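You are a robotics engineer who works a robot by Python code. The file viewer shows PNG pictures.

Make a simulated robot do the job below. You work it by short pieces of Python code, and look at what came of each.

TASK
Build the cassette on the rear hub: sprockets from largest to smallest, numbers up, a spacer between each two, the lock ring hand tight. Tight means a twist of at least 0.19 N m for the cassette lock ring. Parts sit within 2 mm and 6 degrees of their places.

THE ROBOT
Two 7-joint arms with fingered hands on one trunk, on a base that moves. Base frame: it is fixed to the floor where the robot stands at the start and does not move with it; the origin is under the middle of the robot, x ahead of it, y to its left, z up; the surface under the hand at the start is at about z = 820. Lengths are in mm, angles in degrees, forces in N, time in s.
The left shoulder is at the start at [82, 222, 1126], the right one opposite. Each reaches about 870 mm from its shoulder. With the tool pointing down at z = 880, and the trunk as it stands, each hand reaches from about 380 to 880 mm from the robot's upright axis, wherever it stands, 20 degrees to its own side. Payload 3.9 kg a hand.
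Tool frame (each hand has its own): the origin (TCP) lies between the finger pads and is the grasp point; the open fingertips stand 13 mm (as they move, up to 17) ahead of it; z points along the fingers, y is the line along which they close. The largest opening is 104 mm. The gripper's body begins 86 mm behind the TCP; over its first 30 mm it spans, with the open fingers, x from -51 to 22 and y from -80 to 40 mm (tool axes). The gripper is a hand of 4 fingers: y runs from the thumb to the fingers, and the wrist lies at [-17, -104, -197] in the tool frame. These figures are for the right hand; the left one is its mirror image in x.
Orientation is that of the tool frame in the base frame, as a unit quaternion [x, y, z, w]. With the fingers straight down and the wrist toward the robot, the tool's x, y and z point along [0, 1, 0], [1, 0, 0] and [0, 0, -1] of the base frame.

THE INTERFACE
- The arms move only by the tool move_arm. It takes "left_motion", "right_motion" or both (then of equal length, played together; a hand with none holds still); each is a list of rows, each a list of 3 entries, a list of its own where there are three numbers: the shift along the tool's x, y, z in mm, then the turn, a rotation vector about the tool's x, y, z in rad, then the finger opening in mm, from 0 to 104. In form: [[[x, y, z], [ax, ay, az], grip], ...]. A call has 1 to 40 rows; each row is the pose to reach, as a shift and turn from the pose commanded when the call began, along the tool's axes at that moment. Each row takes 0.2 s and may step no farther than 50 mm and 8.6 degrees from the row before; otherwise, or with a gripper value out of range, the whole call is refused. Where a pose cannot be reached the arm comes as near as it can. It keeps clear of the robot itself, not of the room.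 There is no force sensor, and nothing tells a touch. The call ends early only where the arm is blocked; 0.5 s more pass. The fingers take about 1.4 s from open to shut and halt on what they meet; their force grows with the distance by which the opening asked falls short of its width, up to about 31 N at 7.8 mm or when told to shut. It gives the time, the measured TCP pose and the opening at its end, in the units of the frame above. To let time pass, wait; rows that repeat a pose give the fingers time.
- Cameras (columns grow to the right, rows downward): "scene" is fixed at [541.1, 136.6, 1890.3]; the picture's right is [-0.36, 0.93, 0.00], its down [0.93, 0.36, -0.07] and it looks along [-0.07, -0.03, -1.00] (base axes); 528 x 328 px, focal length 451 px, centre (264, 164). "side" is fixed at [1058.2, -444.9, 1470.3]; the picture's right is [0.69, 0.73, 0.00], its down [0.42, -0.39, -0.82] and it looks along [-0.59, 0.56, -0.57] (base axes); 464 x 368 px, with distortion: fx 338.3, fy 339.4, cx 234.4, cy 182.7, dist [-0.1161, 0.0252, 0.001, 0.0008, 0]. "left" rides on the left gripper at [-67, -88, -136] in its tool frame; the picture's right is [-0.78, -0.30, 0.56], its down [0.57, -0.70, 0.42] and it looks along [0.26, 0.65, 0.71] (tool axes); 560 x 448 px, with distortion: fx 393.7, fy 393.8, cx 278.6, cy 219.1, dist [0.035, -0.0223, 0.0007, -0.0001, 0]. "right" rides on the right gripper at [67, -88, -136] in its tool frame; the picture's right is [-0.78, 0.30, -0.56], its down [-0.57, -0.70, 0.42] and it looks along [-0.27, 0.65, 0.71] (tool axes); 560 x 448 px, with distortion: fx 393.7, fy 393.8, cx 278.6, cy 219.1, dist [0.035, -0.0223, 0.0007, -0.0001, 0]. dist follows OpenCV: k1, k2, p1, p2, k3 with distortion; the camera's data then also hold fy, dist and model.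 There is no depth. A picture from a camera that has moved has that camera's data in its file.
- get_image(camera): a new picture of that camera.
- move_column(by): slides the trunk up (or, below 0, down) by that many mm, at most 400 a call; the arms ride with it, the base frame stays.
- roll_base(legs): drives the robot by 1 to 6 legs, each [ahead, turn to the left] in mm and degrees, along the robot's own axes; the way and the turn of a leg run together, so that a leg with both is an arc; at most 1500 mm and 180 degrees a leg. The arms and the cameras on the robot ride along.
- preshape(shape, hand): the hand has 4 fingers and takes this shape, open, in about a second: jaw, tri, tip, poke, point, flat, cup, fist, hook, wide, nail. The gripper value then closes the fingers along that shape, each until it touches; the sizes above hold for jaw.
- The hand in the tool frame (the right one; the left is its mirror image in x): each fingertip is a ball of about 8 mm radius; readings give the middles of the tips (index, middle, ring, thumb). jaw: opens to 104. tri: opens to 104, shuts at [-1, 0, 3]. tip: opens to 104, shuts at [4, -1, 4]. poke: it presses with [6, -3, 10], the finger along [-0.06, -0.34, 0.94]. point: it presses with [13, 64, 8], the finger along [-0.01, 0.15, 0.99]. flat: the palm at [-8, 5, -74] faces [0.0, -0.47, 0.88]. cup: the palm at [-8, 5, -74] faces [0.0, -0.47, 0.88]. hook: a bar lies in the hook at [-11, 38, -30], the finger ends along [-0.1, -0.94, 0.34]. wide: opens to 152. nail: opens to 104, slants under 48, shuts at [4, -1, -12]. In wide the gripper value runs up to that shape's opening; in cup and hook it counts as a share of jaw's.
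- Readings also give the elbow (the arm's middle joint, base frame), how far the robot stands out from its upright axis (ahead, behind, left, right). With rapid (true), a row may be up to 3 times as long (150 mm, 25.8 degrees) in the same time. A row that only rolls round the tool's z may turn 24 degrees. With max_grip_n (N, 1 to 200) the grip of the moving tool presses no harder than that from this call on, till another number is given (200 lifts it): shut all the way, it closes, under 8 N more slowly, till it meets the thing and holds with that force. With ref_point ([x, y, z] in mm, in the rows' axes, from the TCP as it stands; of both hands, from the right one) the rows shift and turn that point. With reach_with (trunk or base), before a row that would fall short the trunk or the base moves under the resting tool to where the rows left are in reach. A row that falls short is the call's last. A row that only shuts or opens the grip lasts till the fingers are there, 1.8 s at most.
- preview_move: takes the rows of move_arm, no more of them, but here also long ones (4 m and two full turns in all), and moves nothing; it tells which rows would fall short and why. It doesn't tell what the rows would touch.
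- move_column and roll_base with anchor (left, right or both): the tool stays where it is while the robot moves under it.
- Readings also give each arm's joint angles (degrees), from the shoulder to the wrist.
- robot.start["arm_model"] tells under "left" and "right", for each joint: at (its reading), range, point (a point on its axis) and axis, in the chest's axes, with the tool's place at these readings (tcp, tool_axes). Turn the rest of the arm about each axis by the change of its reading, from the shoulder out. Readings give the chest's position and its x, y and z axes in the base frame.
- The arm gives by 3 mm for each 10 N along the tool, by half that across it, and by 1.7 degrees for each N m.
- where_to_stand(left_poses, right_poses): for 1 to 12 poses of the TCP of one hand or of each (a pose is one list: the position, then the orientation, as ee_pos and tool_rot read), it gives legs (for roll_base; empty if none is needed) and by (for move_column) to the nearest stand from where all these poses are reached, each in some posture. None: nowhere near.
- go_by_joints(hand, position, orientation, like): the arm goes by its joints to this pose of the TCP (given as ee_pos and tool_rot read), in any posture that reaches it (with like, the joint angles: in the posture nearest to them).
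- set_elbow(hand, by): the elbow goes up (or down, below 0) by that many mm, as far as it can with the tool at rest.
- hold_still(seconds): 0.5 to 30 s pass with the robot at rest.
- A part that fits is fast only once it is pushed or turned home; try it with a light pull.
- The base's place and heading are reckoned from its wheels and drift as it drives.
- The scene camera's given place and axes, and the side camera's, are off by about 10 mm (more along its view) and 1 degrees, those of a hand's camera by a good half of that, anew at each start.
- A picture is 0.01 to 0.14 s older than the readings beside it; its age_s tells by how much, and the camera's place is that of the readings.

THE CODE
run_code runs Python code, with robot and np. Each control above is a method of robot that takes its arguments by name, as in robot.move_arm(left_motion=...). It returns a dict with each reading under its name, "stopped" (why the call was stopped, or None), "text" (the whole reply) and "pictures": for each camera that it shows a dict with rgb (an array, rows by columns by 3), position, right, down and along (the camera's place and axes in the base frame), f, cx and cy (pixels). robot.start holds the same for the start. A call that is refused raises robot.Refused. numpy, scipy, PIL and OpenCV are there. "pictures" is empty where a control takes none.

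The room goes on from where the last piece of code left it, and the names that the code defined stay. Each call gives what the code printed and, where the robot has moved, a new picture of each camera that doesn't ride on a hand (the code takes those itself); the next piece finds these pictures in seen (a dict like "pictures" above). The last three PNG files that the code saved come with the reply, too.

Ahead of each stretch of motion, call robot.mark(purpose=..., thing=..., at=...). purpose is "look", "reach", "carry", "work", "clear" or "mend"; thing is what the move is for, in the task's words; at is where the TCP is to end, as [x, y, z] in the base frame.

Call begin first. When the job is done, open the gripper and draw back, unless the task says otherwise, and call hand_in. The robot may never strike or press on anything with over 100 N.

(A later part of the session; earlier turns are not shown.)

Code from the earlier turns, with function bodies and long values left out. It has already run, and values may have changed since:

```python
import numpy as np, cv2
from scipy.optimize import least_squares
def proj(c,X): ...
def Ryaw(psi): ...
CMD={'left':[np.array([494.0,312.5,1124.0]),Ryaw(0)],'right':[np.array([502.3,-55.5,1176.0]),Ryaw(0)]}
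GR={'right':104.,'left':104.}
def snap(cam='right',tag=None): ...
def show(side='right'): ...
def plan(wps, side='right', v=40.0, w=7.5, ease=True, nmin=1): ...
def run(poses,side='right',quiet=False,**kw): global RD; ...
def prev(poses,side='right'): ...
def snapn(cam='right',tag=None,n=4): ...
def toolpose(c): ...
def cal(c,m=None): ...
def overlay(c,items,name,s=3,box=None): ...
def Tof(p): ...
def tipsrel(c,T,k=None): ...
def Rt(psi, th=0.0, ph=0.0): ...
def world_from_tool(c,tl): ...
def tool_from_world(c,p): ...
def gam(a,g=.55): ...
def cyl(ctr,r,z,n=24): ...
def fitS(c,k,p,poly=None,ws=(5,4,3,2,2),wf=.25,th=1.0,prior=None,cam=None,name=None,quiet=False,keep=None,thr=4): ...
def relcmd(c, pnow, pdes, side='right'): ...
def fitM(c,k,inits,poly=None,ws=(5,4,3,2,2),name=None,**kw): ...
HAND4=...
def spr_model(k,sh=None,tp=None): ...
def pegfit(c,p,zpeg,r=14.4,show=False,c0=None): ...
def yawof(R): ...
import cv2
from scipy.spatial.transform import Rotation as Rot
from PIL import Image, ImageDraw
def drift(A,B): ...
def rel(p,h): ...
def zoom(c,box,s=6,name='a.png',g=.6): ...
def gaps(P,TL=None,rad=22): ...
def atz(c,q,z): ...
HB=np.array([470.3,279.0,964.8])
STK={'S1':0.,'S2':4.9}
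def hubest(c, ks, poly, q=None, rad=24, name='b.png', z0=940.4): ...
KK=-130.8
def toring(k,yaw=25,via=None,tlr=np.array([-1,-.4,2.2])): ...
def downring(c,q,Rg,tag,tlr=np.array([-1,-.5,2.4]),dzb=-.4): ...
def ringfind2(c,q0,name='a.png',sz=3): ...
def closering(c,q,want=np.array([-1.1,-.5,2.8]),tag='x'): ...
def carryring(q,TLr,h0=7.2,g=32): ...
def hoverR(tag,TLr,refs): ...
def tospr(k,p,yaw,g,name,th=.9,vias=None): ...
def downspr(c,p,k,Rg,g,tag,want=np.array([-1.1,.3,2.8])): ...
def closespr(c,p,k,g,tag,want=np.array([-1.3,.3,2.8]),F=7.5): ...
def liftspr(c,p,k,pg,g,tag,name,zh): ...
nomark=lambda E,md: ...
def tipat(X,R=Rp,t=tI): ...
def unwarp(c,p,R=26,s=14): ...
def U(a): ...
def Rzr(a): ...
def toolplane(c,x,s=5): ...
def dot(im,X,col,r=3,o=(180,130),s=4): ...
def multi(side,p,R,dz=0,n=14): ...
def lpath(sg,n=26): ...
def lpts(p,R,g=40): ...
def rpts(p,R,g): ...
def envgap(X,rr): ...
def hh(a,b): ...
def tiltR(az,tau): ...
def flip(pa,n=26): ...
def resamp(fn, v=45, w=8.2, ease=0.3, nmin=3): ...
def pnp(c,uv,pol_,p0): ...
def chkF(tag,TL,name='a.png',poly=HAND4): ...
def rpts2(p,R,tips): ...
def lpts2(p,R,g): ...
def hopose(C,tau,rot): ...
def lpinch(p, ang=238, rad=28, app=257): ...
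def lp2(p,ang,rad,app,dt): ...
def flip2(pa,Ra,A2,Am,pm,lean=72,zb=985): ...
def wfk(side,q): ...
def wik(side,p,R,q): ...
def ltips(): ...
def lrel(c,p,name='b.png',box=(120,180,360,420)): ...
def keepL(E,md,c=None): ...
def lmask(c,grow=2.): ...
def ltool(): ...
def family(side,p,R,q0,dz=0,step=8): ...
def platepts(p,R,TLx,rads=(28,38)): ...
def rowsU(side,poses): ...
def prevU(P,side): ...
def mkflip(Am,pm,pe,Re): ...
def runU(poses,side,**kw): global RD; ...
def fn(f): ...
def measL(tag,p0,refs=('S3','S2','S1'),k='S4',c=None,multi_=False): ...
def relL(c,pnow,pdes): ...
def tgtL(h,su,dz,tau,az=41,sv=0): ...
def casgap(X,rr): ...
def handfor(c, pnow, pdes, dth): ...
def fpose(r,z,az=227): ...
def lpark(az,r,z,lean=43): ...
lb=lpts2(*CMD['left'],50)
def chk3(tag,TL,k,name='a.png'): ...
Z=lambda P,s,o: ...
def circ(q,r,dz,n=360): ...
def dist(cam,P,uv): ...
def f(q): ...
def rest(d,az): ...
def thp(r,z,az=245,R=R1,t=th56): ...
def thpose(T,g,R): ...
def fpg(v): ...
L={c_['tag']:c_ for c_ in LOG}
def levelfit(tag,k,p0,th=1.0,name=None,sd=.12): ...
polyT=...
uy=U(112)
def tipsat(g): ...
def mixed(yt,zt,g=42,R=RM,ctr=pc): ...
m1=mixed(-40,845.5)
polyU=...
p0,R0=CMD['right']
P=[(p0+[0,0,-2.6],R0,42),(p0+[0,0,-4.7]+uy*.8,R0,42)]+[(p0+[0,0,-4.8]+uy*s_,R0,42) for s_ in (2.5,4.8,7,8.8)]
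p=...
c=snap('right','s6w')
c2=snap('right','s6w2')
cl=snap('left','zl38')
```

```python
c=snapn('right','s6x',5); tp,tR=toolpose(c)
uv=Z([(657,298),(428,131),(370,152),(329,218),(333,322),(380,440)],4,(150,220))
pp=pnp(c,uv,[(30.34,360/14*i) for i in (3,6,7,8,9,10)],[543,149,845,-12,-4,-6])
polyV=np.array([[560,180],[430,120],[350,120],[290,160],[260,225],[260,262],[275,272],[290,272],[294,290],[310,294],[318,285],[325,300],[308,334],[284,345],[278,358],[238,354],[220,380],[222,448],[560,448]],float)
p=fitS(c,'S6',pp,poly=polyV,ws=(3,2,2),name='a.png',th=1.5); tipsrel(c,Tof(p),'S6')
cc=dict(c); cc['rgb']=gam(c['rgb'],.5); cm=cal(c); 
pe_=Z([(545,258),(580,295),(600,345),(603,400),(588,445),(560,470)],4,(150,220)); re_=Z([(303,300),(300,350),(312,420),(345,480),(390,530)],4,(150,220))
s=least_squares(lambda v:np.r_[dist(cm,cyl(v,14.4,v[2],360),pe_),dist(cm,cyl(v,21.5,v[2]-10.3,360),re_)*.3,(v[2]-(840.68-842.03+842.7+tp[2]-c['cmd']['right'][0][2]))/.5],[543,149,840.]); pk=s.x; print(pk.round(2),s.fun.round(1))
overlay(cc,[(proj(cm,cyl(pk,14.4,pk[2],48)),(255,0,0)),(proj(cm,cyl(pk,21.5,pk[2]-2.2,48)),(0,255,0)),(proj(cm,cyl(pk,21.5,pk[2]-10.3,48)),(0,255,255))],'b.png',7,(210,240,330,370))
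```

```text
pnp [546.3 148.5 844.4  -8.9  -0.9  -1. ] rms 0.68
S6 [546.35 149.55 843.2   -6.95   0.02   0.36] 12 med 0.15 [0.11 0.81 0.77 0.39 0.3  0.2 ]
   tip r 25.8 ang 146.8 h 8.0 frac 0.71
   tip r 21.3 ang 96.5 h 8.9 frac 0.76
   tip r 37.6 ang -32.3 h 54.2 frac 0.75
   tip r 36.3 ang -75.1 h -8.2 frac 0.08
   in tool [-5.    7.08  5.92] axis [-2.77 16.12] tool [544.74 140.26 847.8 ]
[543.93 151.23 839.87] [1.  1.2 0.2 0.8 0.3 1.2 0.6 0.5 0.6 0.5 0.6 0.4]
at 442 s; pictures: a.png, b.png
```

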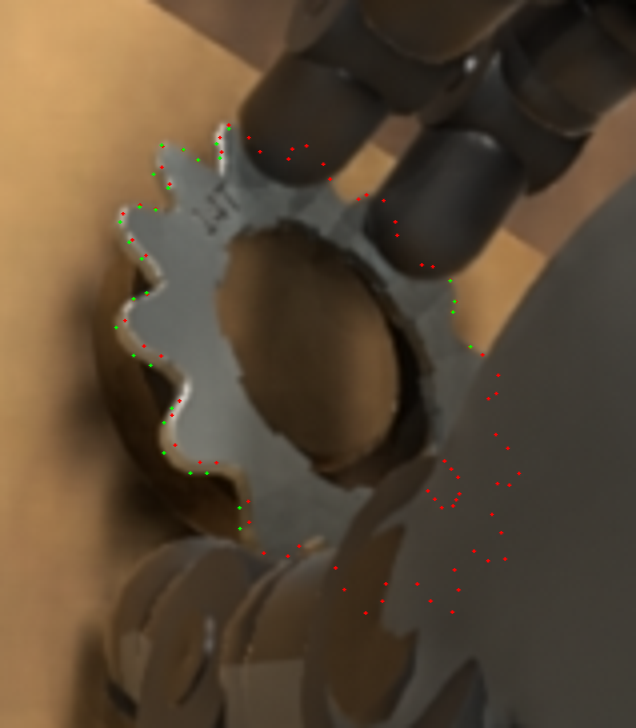

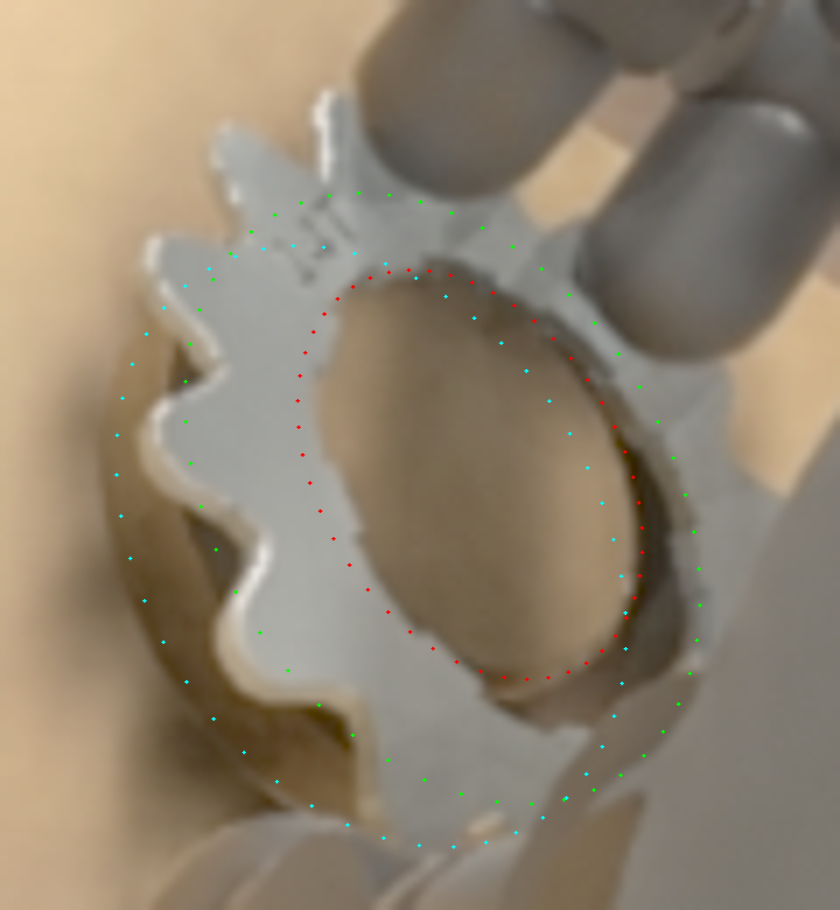

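```python
p0,R0=CMD['right']; R12=Rt(119.5,.5)
g=np.r_[543.0,149.3,0]-R12@np.array([-2.4,0,0]); g[2]=843.0
P=[(p0+[0,0,1.5],R0,46)]; sv=(CMD['right'],GR['right']); CMD['right']=[P[0][0],R0]; GR['right']=46
P+=plan([(p0+uy*3+[0,0,3.5],Rt(114,8),72),(g+[.5,-1,5],Rt(118,2),72),(g,R12,72)],v=3,w=2.5); CMD['right'],GR['right']=sv
T=Tof([545.3,147.6,841.4,3,3.5,0]); 
for p_,R_,g_ in P:
    l=(p_+tipsat(g_)@R_.T-T[0])@T[1]; print([(round(np.hypot(*x[:2])),float(round(x[2],1))) for x in l],round(g_))
```

```text
[(28, 8.7), (26, 9.5), (38, 3.7)] 46
[(35, 9.9), (33, 10.7), (43, 4.4)] 59
[(42, 10.5), (41, 11.2), (48, 5.5)] 71
[(44, 8.7), (43, 9.4), (46, 6.3)] 72
[(46, 4.9), (45, 5.5), (45, 6.3)] 72
[(47, 0.9), (46, 1.5), (43, 5.4)] 72
[(48, -2.0), (47, -1.4), (43, 4.0)] 72
[(48, -4.2), (47, -3.7), (42, 2.5)] 72
[(48, -5.9), (47, -5.3), (42, 1.3)] 72
at 442 s; pictures: none, as the robot has not moved
```

```python
run(P)
c=snapn('right','s6y',5); L['s6y']=c; tp,tR=toolpose(c); zoom(c,(150,220,370,440),4,'a.png',.6)
p=fitM(c,'S6',[np.r_[tp+tR@np.array([-2+x_,y_,z_]),t_*np.sin(np.radians(130)),-t_*np.cos(np.radians(130)),k_] for x_,y_,z_,t_ in ((0,0,1.9,0),(0,-1.5,1.9,0),(-1.5,-2.5,.5,4),(0,-4,0,6)) for k_ in (0,-4)],poly=polyT,name='b.png'); tipsrel(c,Tof(p),'S6')
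print('peg rel plate',pegfit(c,p,840.68-842.03+tp[2]-(c['cmd']['right'][0][2]-842.7)))
```

```text
t 444.2 stop None pos [541.5, 148.9, 842.6] d [ 0.6  0.8 -0.4] yaw 119.3 drot [ 0.28  0.18 -0.18] grip 71.7
   tips [[10.9, 44.3, 3.8], [-11.0, 43.8, 3.6], [-29.7, -7.2, -53.6], [-0.5, -44.9, 3.2]] q [79.6, 45.7, -128.3, 80.0, 1.8, 29.5, 60.0] elbow [504.4, -154.6, 1287.4] chest [38.1, 8.1, 1298.5]
score 30 S6 [546.64 147.82 842.55   1.67   4.74   1.43] 19 med 0.14 [0.07 0.33 0.37 0.23 0.47 0.13]
   tip r 49.5 ang 135.3 h -6.9 frac 0.27
   tip r 47.4 ang 109.4 h -5.4 frac 0.26
   tip r 22.5 ang 25.1 h 55.3 frac 0.98
   tip r 41.9 ang -66.9 h -1.1 frac 0.40
   in tool [-4.18 -3.25  0.2 ] axis [-3.24 -2.96] tool [541.4 148.6 842.8]
peg rel plate [-1.85  1.45]
at 444 s; pictures: scene, side, a.png, b.png
```

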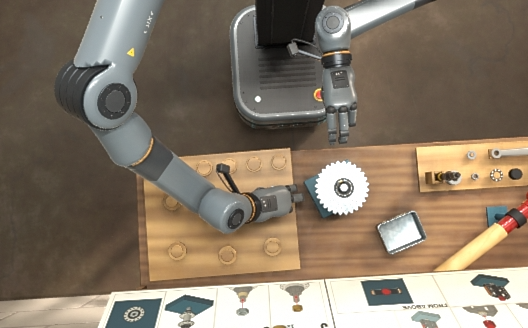

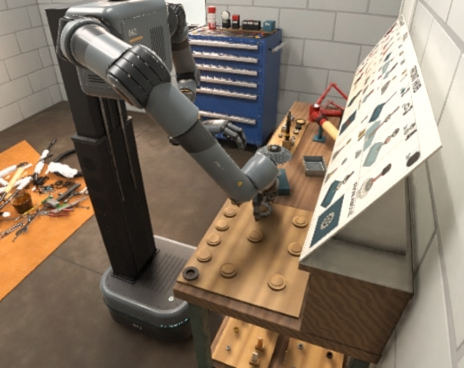

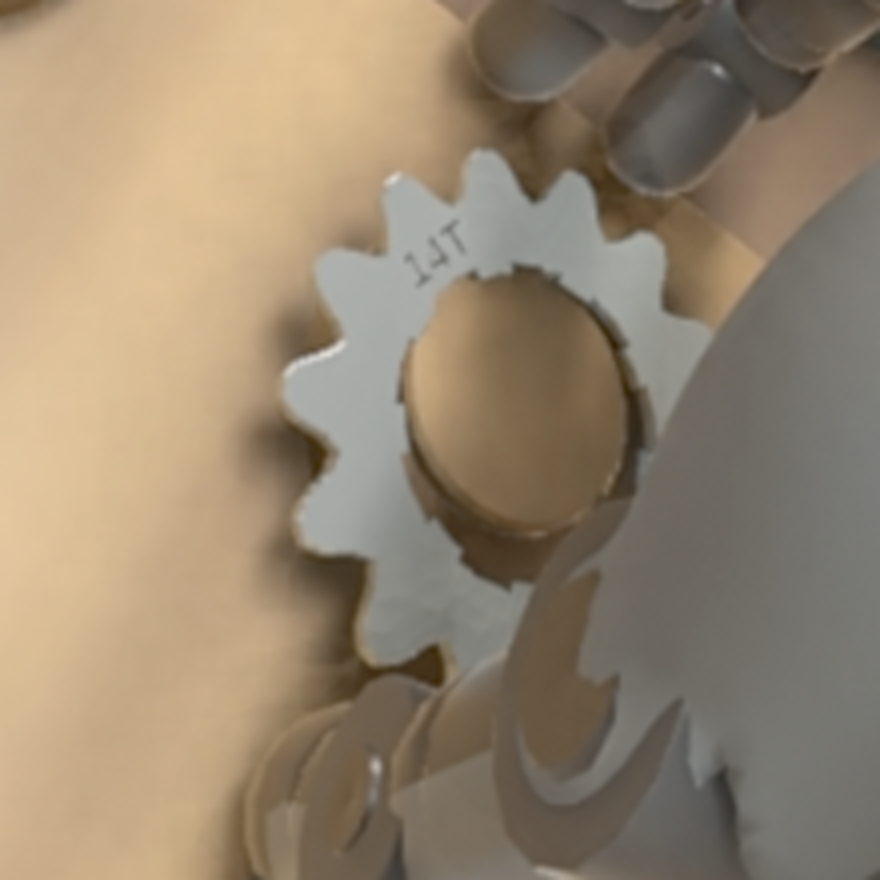

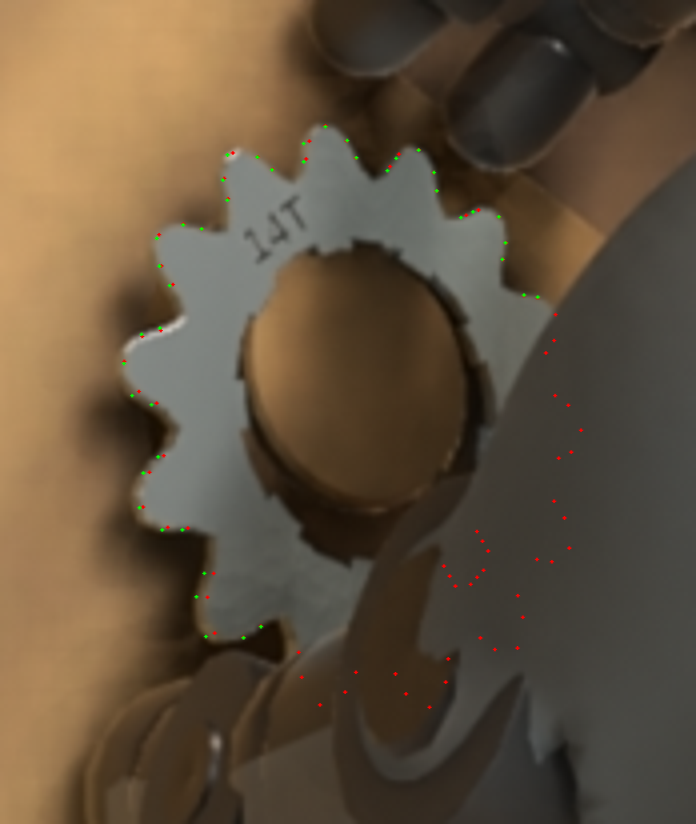

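```python
p0,R0=CMD['right']
run([(p0,R0,65),(p0,R0,61),(p0,R0,57.5)])
c=snapn('right','s6z',5); L['s6z']=c; tp,tR=toolpose(c)
p=fitM(c,'S6',[np.r_[tp+tR@np.array([-2.4+x_,y_,z_]),t_*np.sin(np.radians(130)),-t_*np.cos(np.radians(130)),k_] for x_,y_,z_,t_ in ((0,0,1.9,0),(0,-1.5,1.9,0),(-1.5,-2.5,.5,4),(0,-4,0,6)) for k_ in (1.4,-2)],poly=HAND4,name='b.png'); tipsrel(c,Tof(p),'S6')
p=levelfit('s6z','S6',p,name='a.png'); print('peg rel plate',pegfit(c,p,p[2]+.3))
```

```text
t 445.7 stop None pos [541.6, 149.0, 842.6] d [ 0.7  0.9 -0.4] yaw 119.3 drot [ 0.28  0.18 -0.18] grip 57.7
   tips [[9.8, 36.8, 3.5], [-11.1, 38.3, 4.1], [-29.7, -7.2, -53.6], [-0.4, -36.1, 3.1]] q [79.6, 45.8, -128.3, 80.0, 1.8, 29.4, 60.0] elbow [504.4, -154.6, 1287.4] chest [38.1, 8.2, 1298.5]
score 29 S6 [543.59 149.86 841.53  -0.41  -0.11   4.88] 22 med 0.15 [0.05 0.34 0.41 0.31 0.37 0.11]
   tip r 38.9 ang 132.7 h -1.5 frac 0.16
   tip r 39.4 ang 101.7 h -2.1 frac 0.96
   tip r 28.5 ang 7.5 h 54.6 frac 0.29
   tip r 36.1 ang -68.7 h -2.7 frac 0.33
   in tool [-2.4  -0.05  1.19] axis [-0.04  1.24] tool [541.49 148.72 842.72]
s6z [543.6  150.1  841.13  -0.03   0.     4.83] in tool [-2.52  0.15  1.59] h [-1.3, -1.9, -2.0] r [38.7, 39.1, 36.3]
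peg rel plate [-0.2 -0.5]
at 446 s; pictures: scene, side, b.png, a.png
```

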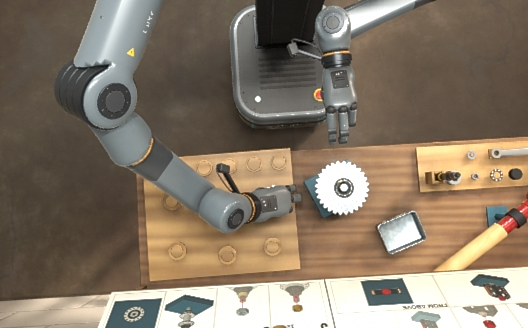

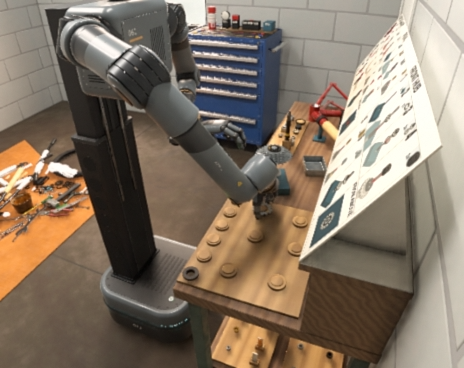

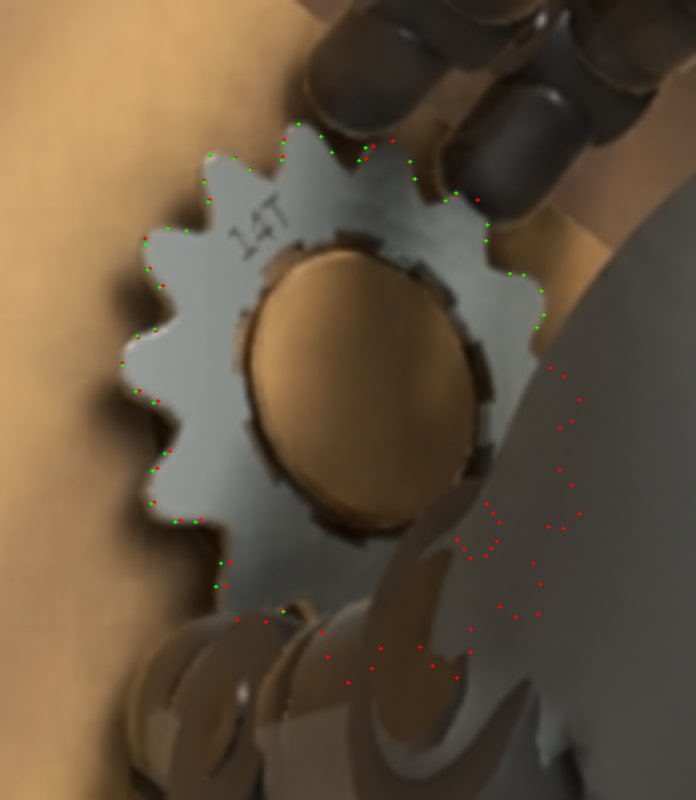

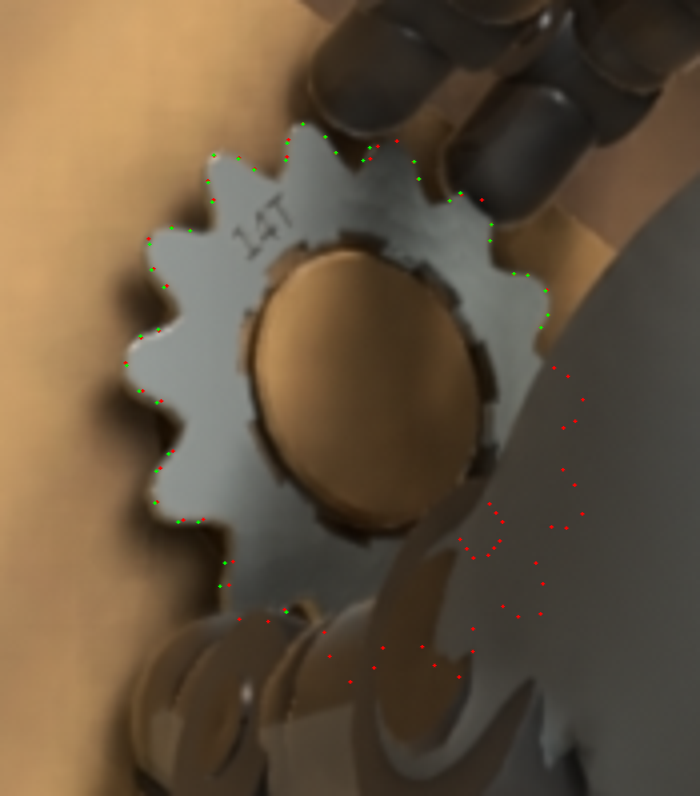

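```python
robot.mark(purpose='reach',thing='14T sprocket',at=[541,149,843])
run([(p0,R0,46)]*5,max_grip_n=4)
c=snapn('right','s7a',5); L['s7a']=c; tp,tR=toolpose(c)
p=fitS(c,'S6',p,poly=HAND4,ws=(6,4,3,2,2),name='b.png'); tipsrel(c,Tof(p),'S6'); TL=tool_from_world(c,p)
p=levelfit('s7a','S6',p,name='a.png'); print('peg rel plate',pegfit(c,p,p[2]+.3))
```

```text
t 447.4 stop None pos [541.6, 148.9, 842.6] d [ 0.7  0.8 -0.4] yaw 119.3 drot [ 0.28  0.18 -0.18] grip 53.8
   tips [[10.5, 34.7, 3.6], [-10.9, 35.7, 3.7], [-29.6, -5.7, -60.3], [-0.1, -35.0, 3.1]] q [79.6, 45.8, -128.3, 80.0, 1.8, 29.4, 60.0] elbow [504.4, -154.6, 1287.4] chest [38.0, 8.2, 1298.5]
S6 [544.25 150.59 840.44   0.22   0.1    5.51] 21 med 0.18 [0.06 0.54 0.7  0.44 0.39 0.12]
   tip r 37.1 ang 135.9 h -0.9 frac 0.29
   tip r 36.2 ang 101.9 h -1.0 frac 0.97
   tip r 27.1 ang 9.6 h 62.6 frac 0.38
   tip r 35.5 ang -71.6 h -1.1 frac 0.22
   in tool [-3.46  0.31  2.37] axis [0.08 0.57] tool [541.4  148.59 842.8 ]
s7a [544.25 150.44 840.68   0.01   0.     5.53] in tool [-3.39  0.18  2.12] h [-1.0, -1.1, -1.5] r [37.2, 36.3, 35.3]
peg rel plate [-0.95 -0.5 ]
at 447 s; pictures: scene, side, b.png, a.png
```

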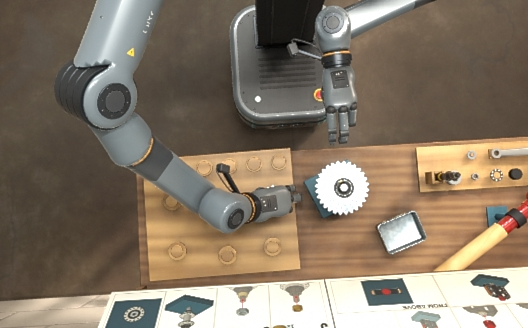

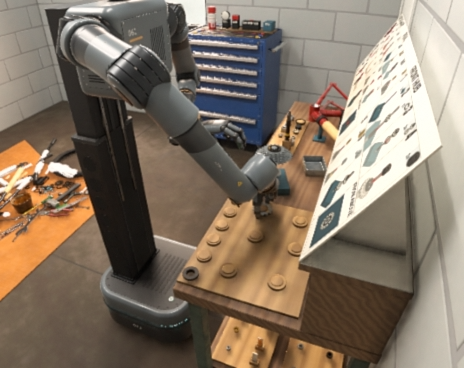

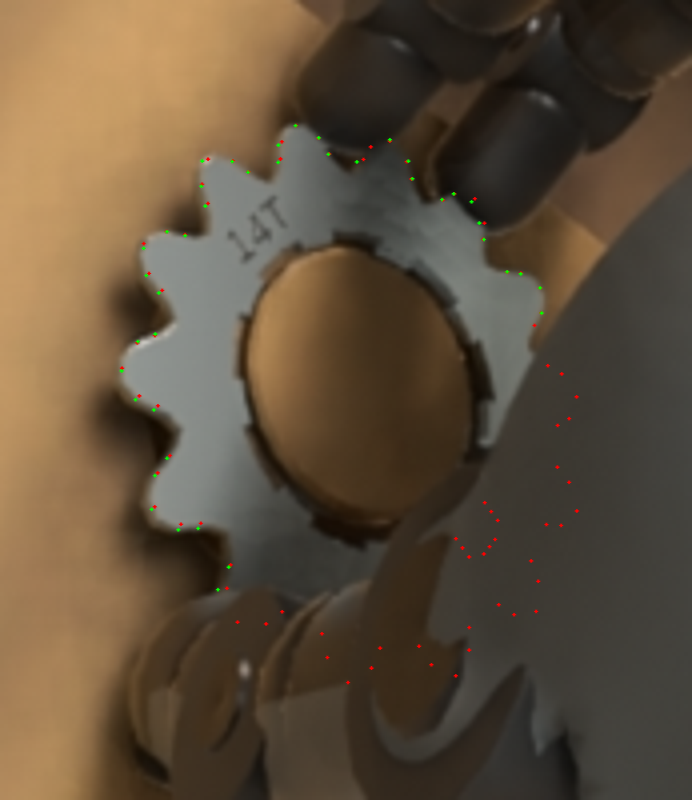

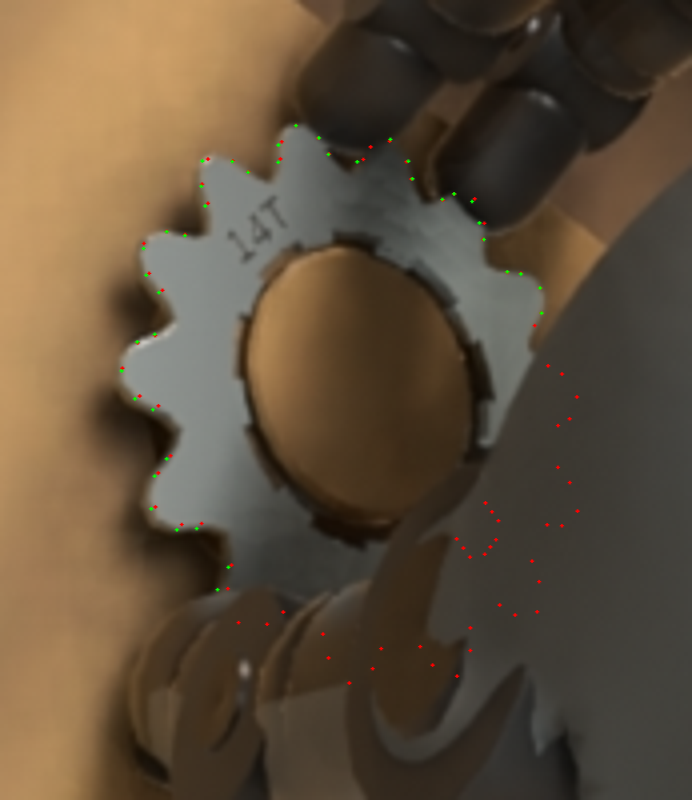

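```python
p0,R0=CMD['right']
run([(p0+[-1.1,-.6,0],R0,46)])
c=snapn('right','s7b',5); L['s7b']=c; tp,tR=toolpose(c)
p=fitS(c,'S6',world_from_tool(c,TL),poly=HAND4,ws=(6,4,3,2,2),name='b.png'); tipsrel(c,Tof(p),'S6'); TL=tool_from_world(c,p)
p=levelfit('s7b','S6',p,name=None); print('peg rel plate',pegfit(c,p,p[2]+.3))
```

```text
t 447.9 stop None pos [540.3, 146.2, 841.9] d [ 0.5 -1.3 -1.1] yaw 119.3 drot [ 0.28  0.18 -0.18] grip 53.6
   tips [[10.5, 34.7, 3.6], [-10.9, 35.7, 3.7], [-30.3, -5.9, -61.6], [-0.1, -35.0, 3.1]] q [79.6, 46.1, -128.3, 80.4, 1.7, 29.2, 59.9] elbow [501.2, -156.0, 1287.5] chest [38.0, 8.2, 1298.5]
S6 [543.35 149.02 841.36  -1.01  -0.15   6.12] 23 med 0.21 [0.07 0.42 0.52 0.34 0.37 0.12]
   tip r 37.5 ang 134.4 h -1.5 frac 0.23
   tip r 36.7 ang 100.9 h -1.5 frac 0.93
   tip r 27.9 ang 7.3 h 62.7 frac 0.29
   tip r 34.9 ang -71.8 h -3.0 frac 0.21
   in tool [-3.14 -0.15  1.11] axis [-0.31  1.68] tool [540.55 147.61 842.47]
s7b [543.37 149.91 840.12   0.01   0.01   5.94] in tool [-3.58  0.6   2.36] h [-0.8, -0.9, -1.2] r [36.9, 35.9, 35.8]
peg rel plate [ 0.1  -0.05]
at 448 s; pictures: scene, side, b.png
```

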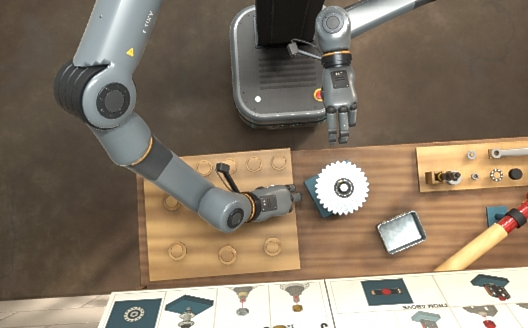

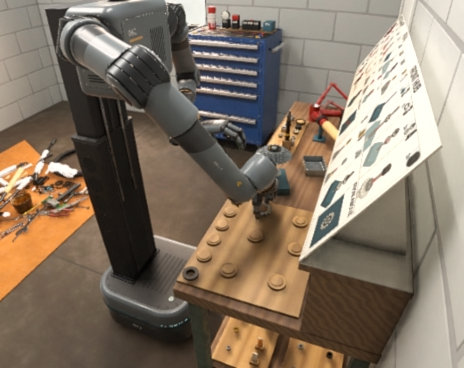

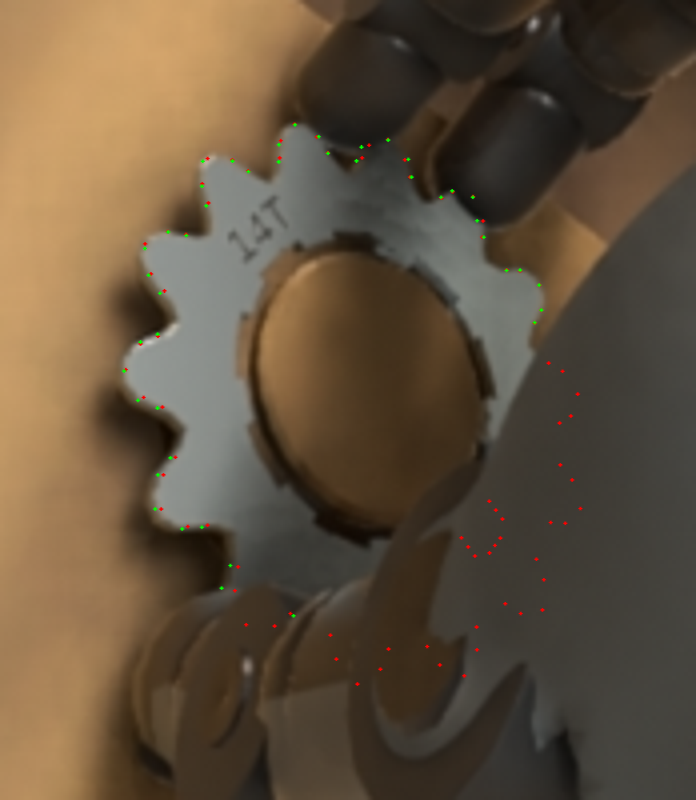

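```python
p0,R0=CMD['right']
robot.mark(purpose='carry',thing='14T sprocket',at=[471,281,972])
run([(p0+[0,0,3.5],R0,46),(p0+[0,0,8],R0,46)])
c,p,T2=chk3('s7c',TL,'S6')
```

```text
t 448.8 stop None pos [539.3, 146.0, 850.7] d [-0.5 -1.5 -0.3] yaw 119.3 drot [ 0.28  0.18 -0.18] grip 53.2
   tips [[10.5, 34.7, 3.6], [-10.9, 35.7, 3.7], [-30.3, -5.9, -61.6], [-0.1, -35.0, 3.1]] q [80.8, 47.0, -128.5, 81.9, 1.3, 29.1, 60.6] elbow [504.8, -158.1, 1295.5] chest [38.1, 8.3, 1298.5]
S6 [541.6  150.1  847.7    0.18   3.01   5.72] 20 med 0.16 [0.06 0.51 0.64 0.38 0.35 0.12]
   tip r 37.1 ang 135.6 h -1.6 frac 0.28
   tip r 36.2 ang 101.7 h -0.9 frac 0.96
   tip r 24.7 ang 11.2 h 65.8 frac 0.44
   tip r 35.5 ang -71.7 h 0.2 frac 0.22
   in tool [-3.41  0.3   3.  ] axis [-2.41 -0.77] tool [538.81 148.13 850.7 ]
   drift [1.97 3.27]
at 449 s; pictures: scene, side, a.png
```

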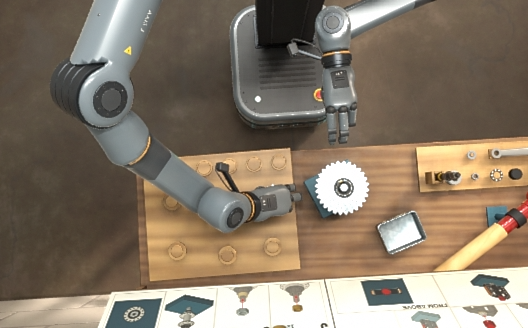

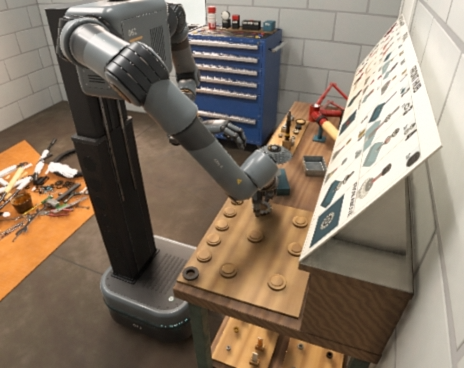

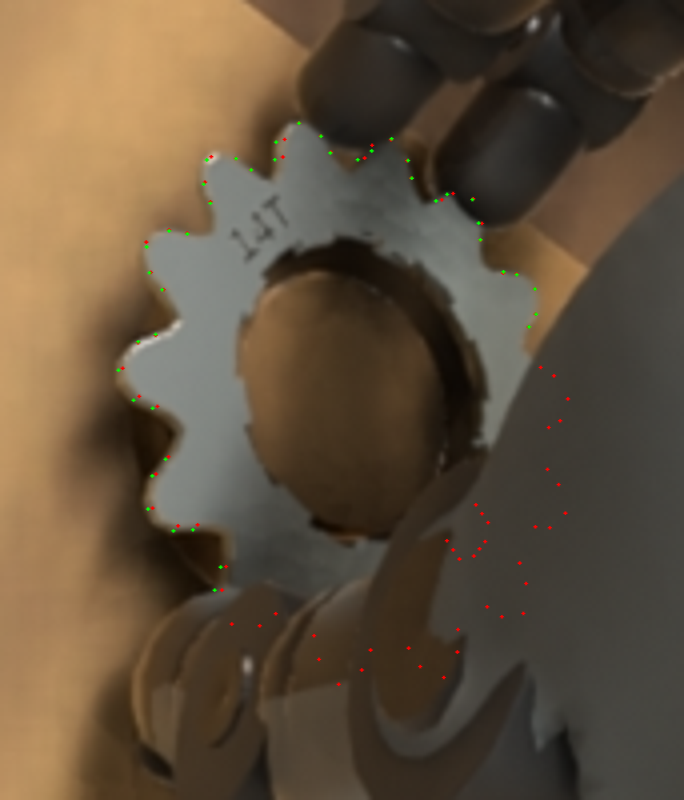

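```python
L['s7c']=c; TLc=T2
def relfit(ca,cb,TLa,poly=HAND4):
    # pose change of the held plate between two pictures, by matching its face
    pa=world_from_tool(ca,TLa); Ta=Tof(pa); md=spr_model('S6')
    pts=[]; 
    for P_,N_ in zip(md[0],md[1]):
        for s_ in (-.6,-.2,.2): pts.append(P_+N_*s_)
    pts=np.array(pts); uv=proj(cal(ca),Ta[0]+pts@Ta[1][:,:2].T); return uv
RD=robot.hold_still(seconds=2); show('right')
c,p,T2=chk3('s7d',TLc,'S6'); L['s7d']=c
A=[gam(L[t]['rgb'][250:380,195:330],.7) for t in ('s7b','s7c','s7d')]
Image.fromarray(cv2.resize(np.dstack([a.mean(2) for a in A]).astype(np.uint8),None,fx=7,fy=7,interpolation=cv2.INTER_CUBIC)).save('b.png')
```

```text
t 450.8 stop None pos [539.2, 146.0, 850.6] d [-0.6 -1.5 -0.4] yaw 119.3 drot [ 0.28  0.18 -0.18] grip 52.7
   tips [[10.5, 34.7, 3.6], [-10.9, 35.7, 3.7], [-30.3, -5.9, -61.6], [-0.1, -35.0, 3.1]] q [80.8, 46.9, -128.5, 81.8, 1.3, 29.2, 60.6] elbow [504.3, -156.5, 1294.0] chest [38.1, 8.2, 1298.5]
S6 [541.36 149.9  848.07  -0.63   2.56   5.27] 20 med 0.14 [0.06 0.53 0.66 0.38 0.36 0.13]
   tip r 37.1 ang 135.7 h -1.6 frac 0.28
   tip r 36.3 ang 101.8 h -0.8 frac 0.96
   tip r 25.2 ang 9.7 h 65.2 frac 0.38
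   tip r 35.4 ang -70.8 h -0.8 frac 0.25
   in tool [-3.16  0.23  2.5 ] axis [-2.4   0.15] tool [538.75 148.11 850.58]
   drift [0.56 1.04]
at 451 s; pictures: scene, side, a.png, b.png
```

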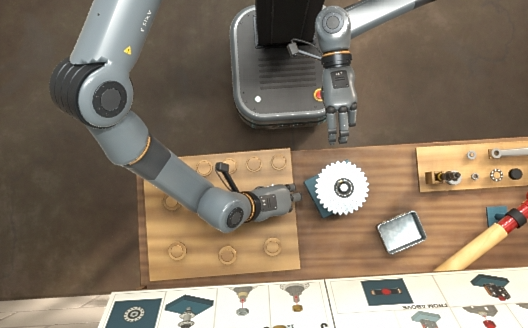

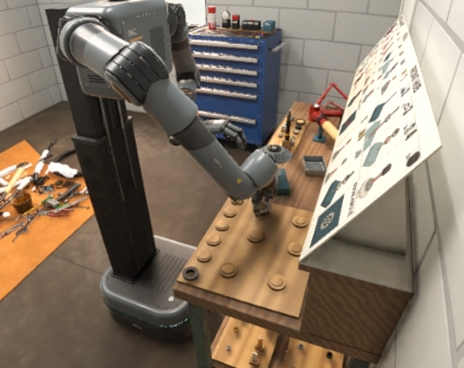

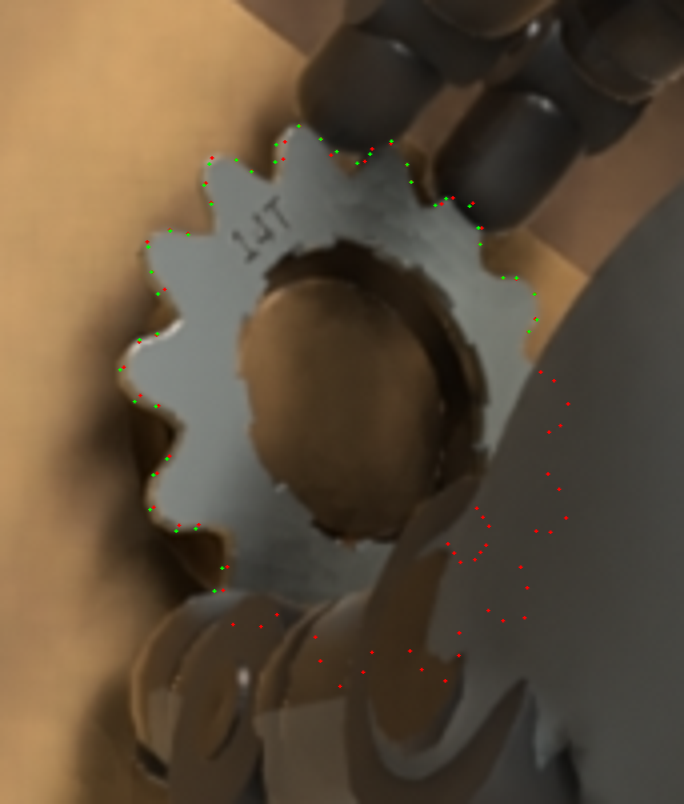

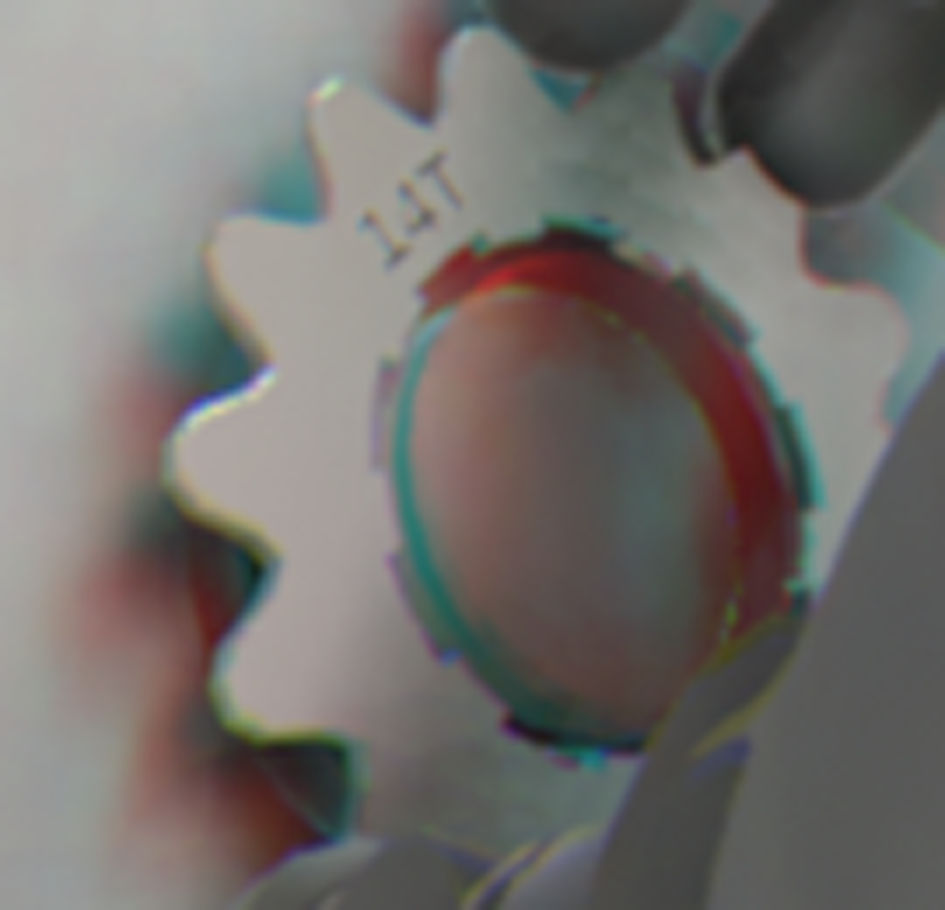

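```python
TL=T2; cq=c; pq=p.copy()
pdes=np.array([HB[0]+.3,HB[1]+.3,HB[2]+10.5,0,0,KK])
tE,RE=relcmd(cq,pq,pdes); print(tE,yawof(RE))
p0,R0=CMD['right']; y0=yawof(R0); yE=yawof(RE)
dR=RE@Ryaw(yE).T; tl=Rot.from_matrix(Ryaw(yE).T@RE)
def Rmid(y,f): return Ryaw(y)@Rot.from_rotvec(Rot.from_matrix(Ryaw(y0).T@R0).as_rotvec()*(1-f)+tl.as_rotvec()*f).as_matrix()
wps=[(np.array([541,146,880.]),Rmid(100,.3),46),(np.array([538,155,950.]),Rmid(66,.7),46),(np.array([520,200,992.]),Rmid(30,1),46),(np.array([485,258,992.]),Rmid(-6,1),46),(tE,RE,46)]
P=plan(wps,v=13,w=5.5); gaps(P,TL,31)
tips=[[10.5,35,4],[-11,36,4],[-30,-6,-62],[0,-35,3]]
print(np.array([envgap(*rpts2(p_,R_,tips)) for p_,R_,g_ in P]).min(0).round(),'left gap',min(hh(rpts2(p_,R_,tips),lb) for p_,R_,g_ in P).round())
print(prev(P)[:80]); print([np.round(p_).tolist() for p_,_,_ in P][::3])
```

```text
[472.37154137 281.90007799 978.08720487] -16.565447537699775
rows 31 min gaps hand/body/wrist/cam/poster/part [ 11.  51.  93. 150. 101.   9.] from row 3 [ 11.  52.  93. 150. 104.   9.]
[ 14.   7.   1. 157.] left gap 69.0
every row is in reach
right fingertips at the last pose, as now bent (base frame
[[540.0, 147.0, 854.0], [541.0, 146.0, 866.0], [541.0, 146.0, 883.0], [540.0, 148.0, 914.0], [538.0, 155.0, 950.0], [531.0, 174.0, 979.0], [519.0, 202.0, 992.0], [504.0, 228.0, 992.0], [490.0, 250.0, 992.0], [480.0, 267.0, 989.0], [472.0, 282.0, 978.0]]
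at 451 s; pictures: scene, side
```

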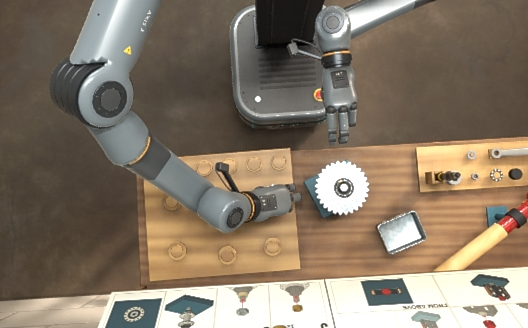

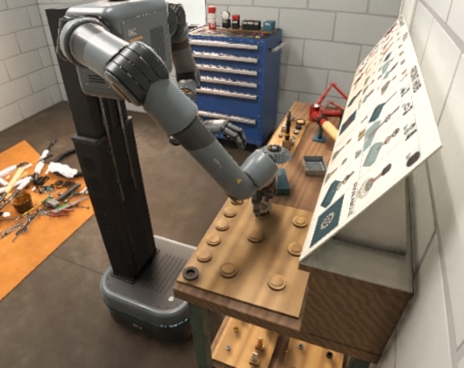

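```python
robot.mark(purpose='carry',thing='14T sprocket',at=[472,282,973])
run(P)
c=snapn('right','s7e',5); L['s7e']=c; zoom(c,(150,200,370,420),4,'c.png',.6)
p=fitS(c,'S6',world_from_tool(c,TL),poly=HAND4,ws=(4,3,2,2),name='a.png'); tipsrel(c,Tof(p),'S6'); T3=tool_from_world(c,p); print('drift',np.round(drift(TL,T3),2))
cl=snapn('left','zl39',4); zoom(cl,(220,130,380,260),7,'b.png',.6)
```

```text
t 457.3 stop None pos [472.9, 282.5, 976.1] d [ 0.5  0.6 -2. ] yaw -16.4 drot [ 0.04 -0.09  0.21] grip 53.0
   tips [[9.6, 33.1, 4.5], [-11.3, 35.8, 3.7], [-30.3, -5.9, -61.6], [-0.1, -35.0, 3.1]] q [93.7, 18.8, -102.8, 98.8, 68.3, -90.8, 144.4] elbow [461.5, 4.2, 1326.8] chest [38.5, 8.2, 1301.9]
S6 [ 470.99  280.79  975.69   -0.05   -0.61 -129.67] 20 med 0.18 [0.34 0.47 0.71 0.32 0.49 0.12]
   tip r 35.9 ang 133.4 h -3.7 frac 0.19
   tip r 37.4 ang 100.2 h -2.0 frac 0.90
   tip r 24.9 ang 13.0 h 64.6 frac 0.51
   tip r 34.5 ang -71.0 h -1.0 frac 0.24
   in tool [-2.81 -0.63  1.77] axis [-2.67 -0.67] tool [472.4  283.39 977.34]
drift [1.18 1.13]
at 457 s; pictures: scene, side, c.png, a.png, b.png
```

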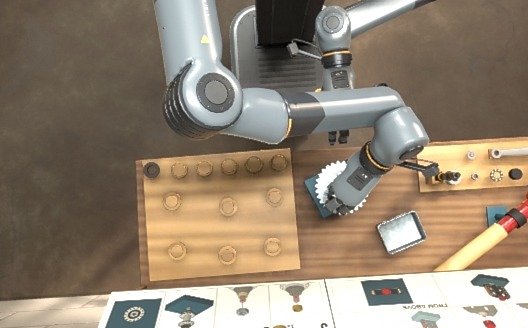

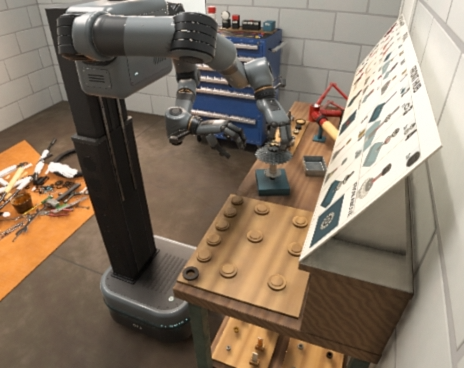

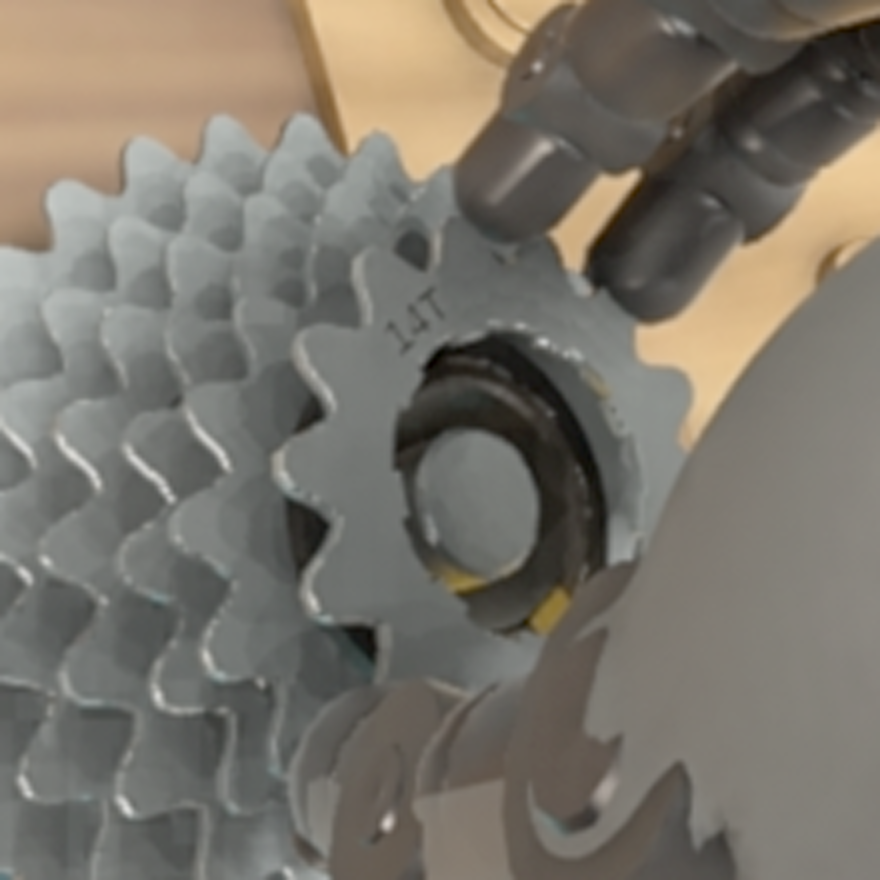

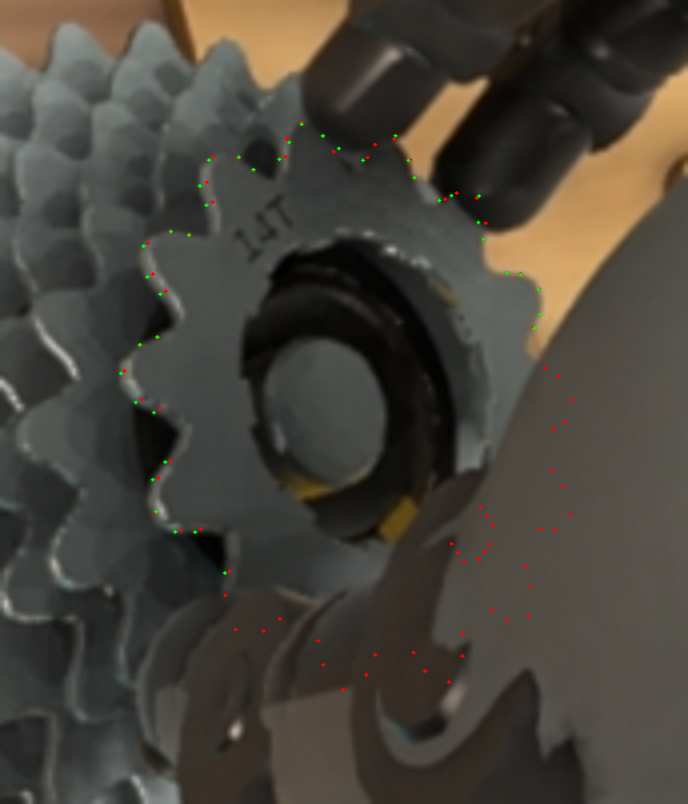

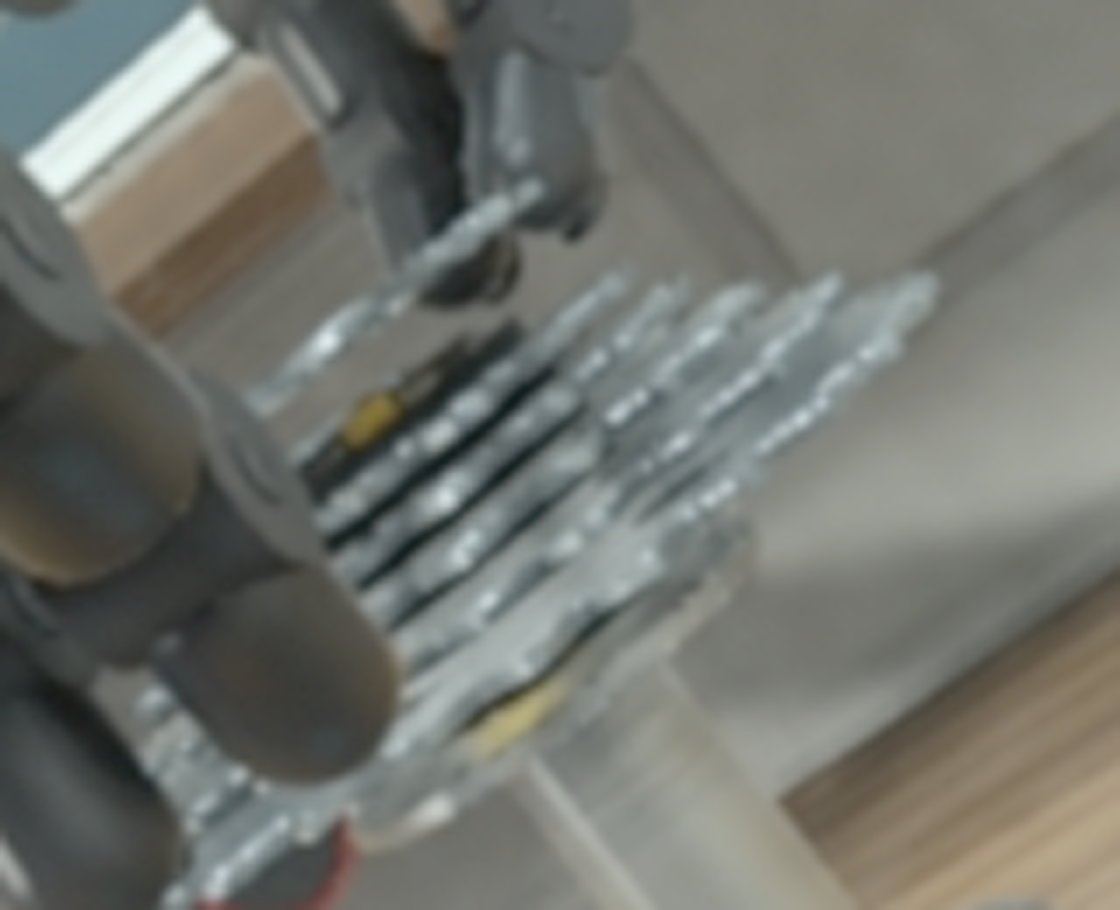

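```python
STK['S6']=24.8
h,o=hubest(c,['S1','S2','S3'],HAND4,None,name='b.png') if False else (None,None)
def hubfit(c,p,ks=('S1','S2','S3'),name=None):
    STK.pop('S6',None); h,o=hubest(c,list(ks),HAND4,p,rad=30.5,name=name); return h,o
h,o=hubfit(c,p,name='b.png'); print(h)
TLs=(np.array([-3.25,.15,2.35]),TL[1]); e=world_from_tool(c,TLs)
rel(p,np.r_[h,0,0,KK]); rel(e,np.r_[h,0,0,KK])
cm=cal(c); cc=dict(c); cc['rgb']=gam(c['rgb'],.55)
overlay(cc,[(proj(cm,cyl(h,8.5,h[2]+.8,48)),(0,255,255)),(proj(cm,cyl(h,16.2,h[2],72)),(0,255,0)),(proj(cm,cyl(h,21.5,h[2]-1.3,72)),(255,0,0))],'a.png',9,(215,270,325,380))
```

```text
score 57 S1 [ 470.45  279.62  940.84    0.02   -0.02 -130.37] 25 med 0.07 [0.12 0.1  0.2  0.13 0.12 0.09]
score 53 S2 [ 471.    279.29  945.82   -0.07   -0.13 -130.95] 17 med 0.16 [0.15 0.15 0.25 0.14 0.13 0.17]
score 45 S3 [ 470.32  280.05  951.28   -0.     -0.03 -130.26] 12 med 0.11 [0.16 0.16 0.27 0.14 0.14 0.15]
hub [[470.85, 279.57, 965.04], [470.73, 279.69, 965.12], [470.52, 279.85, 965.58]]
[470.70042249 279.70128763 965.24813561]
rel [ 0.29  1.09 10.44] tilt 0.6 az 175 along u -0.19 v 1.11 dkey 1.13
rel [0.9  0.43 9.88] tilt 0.3 az 19 along u 0.99 v -0.11 dkey 0.41
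at 457 s; pictures: b.png, a.png
```

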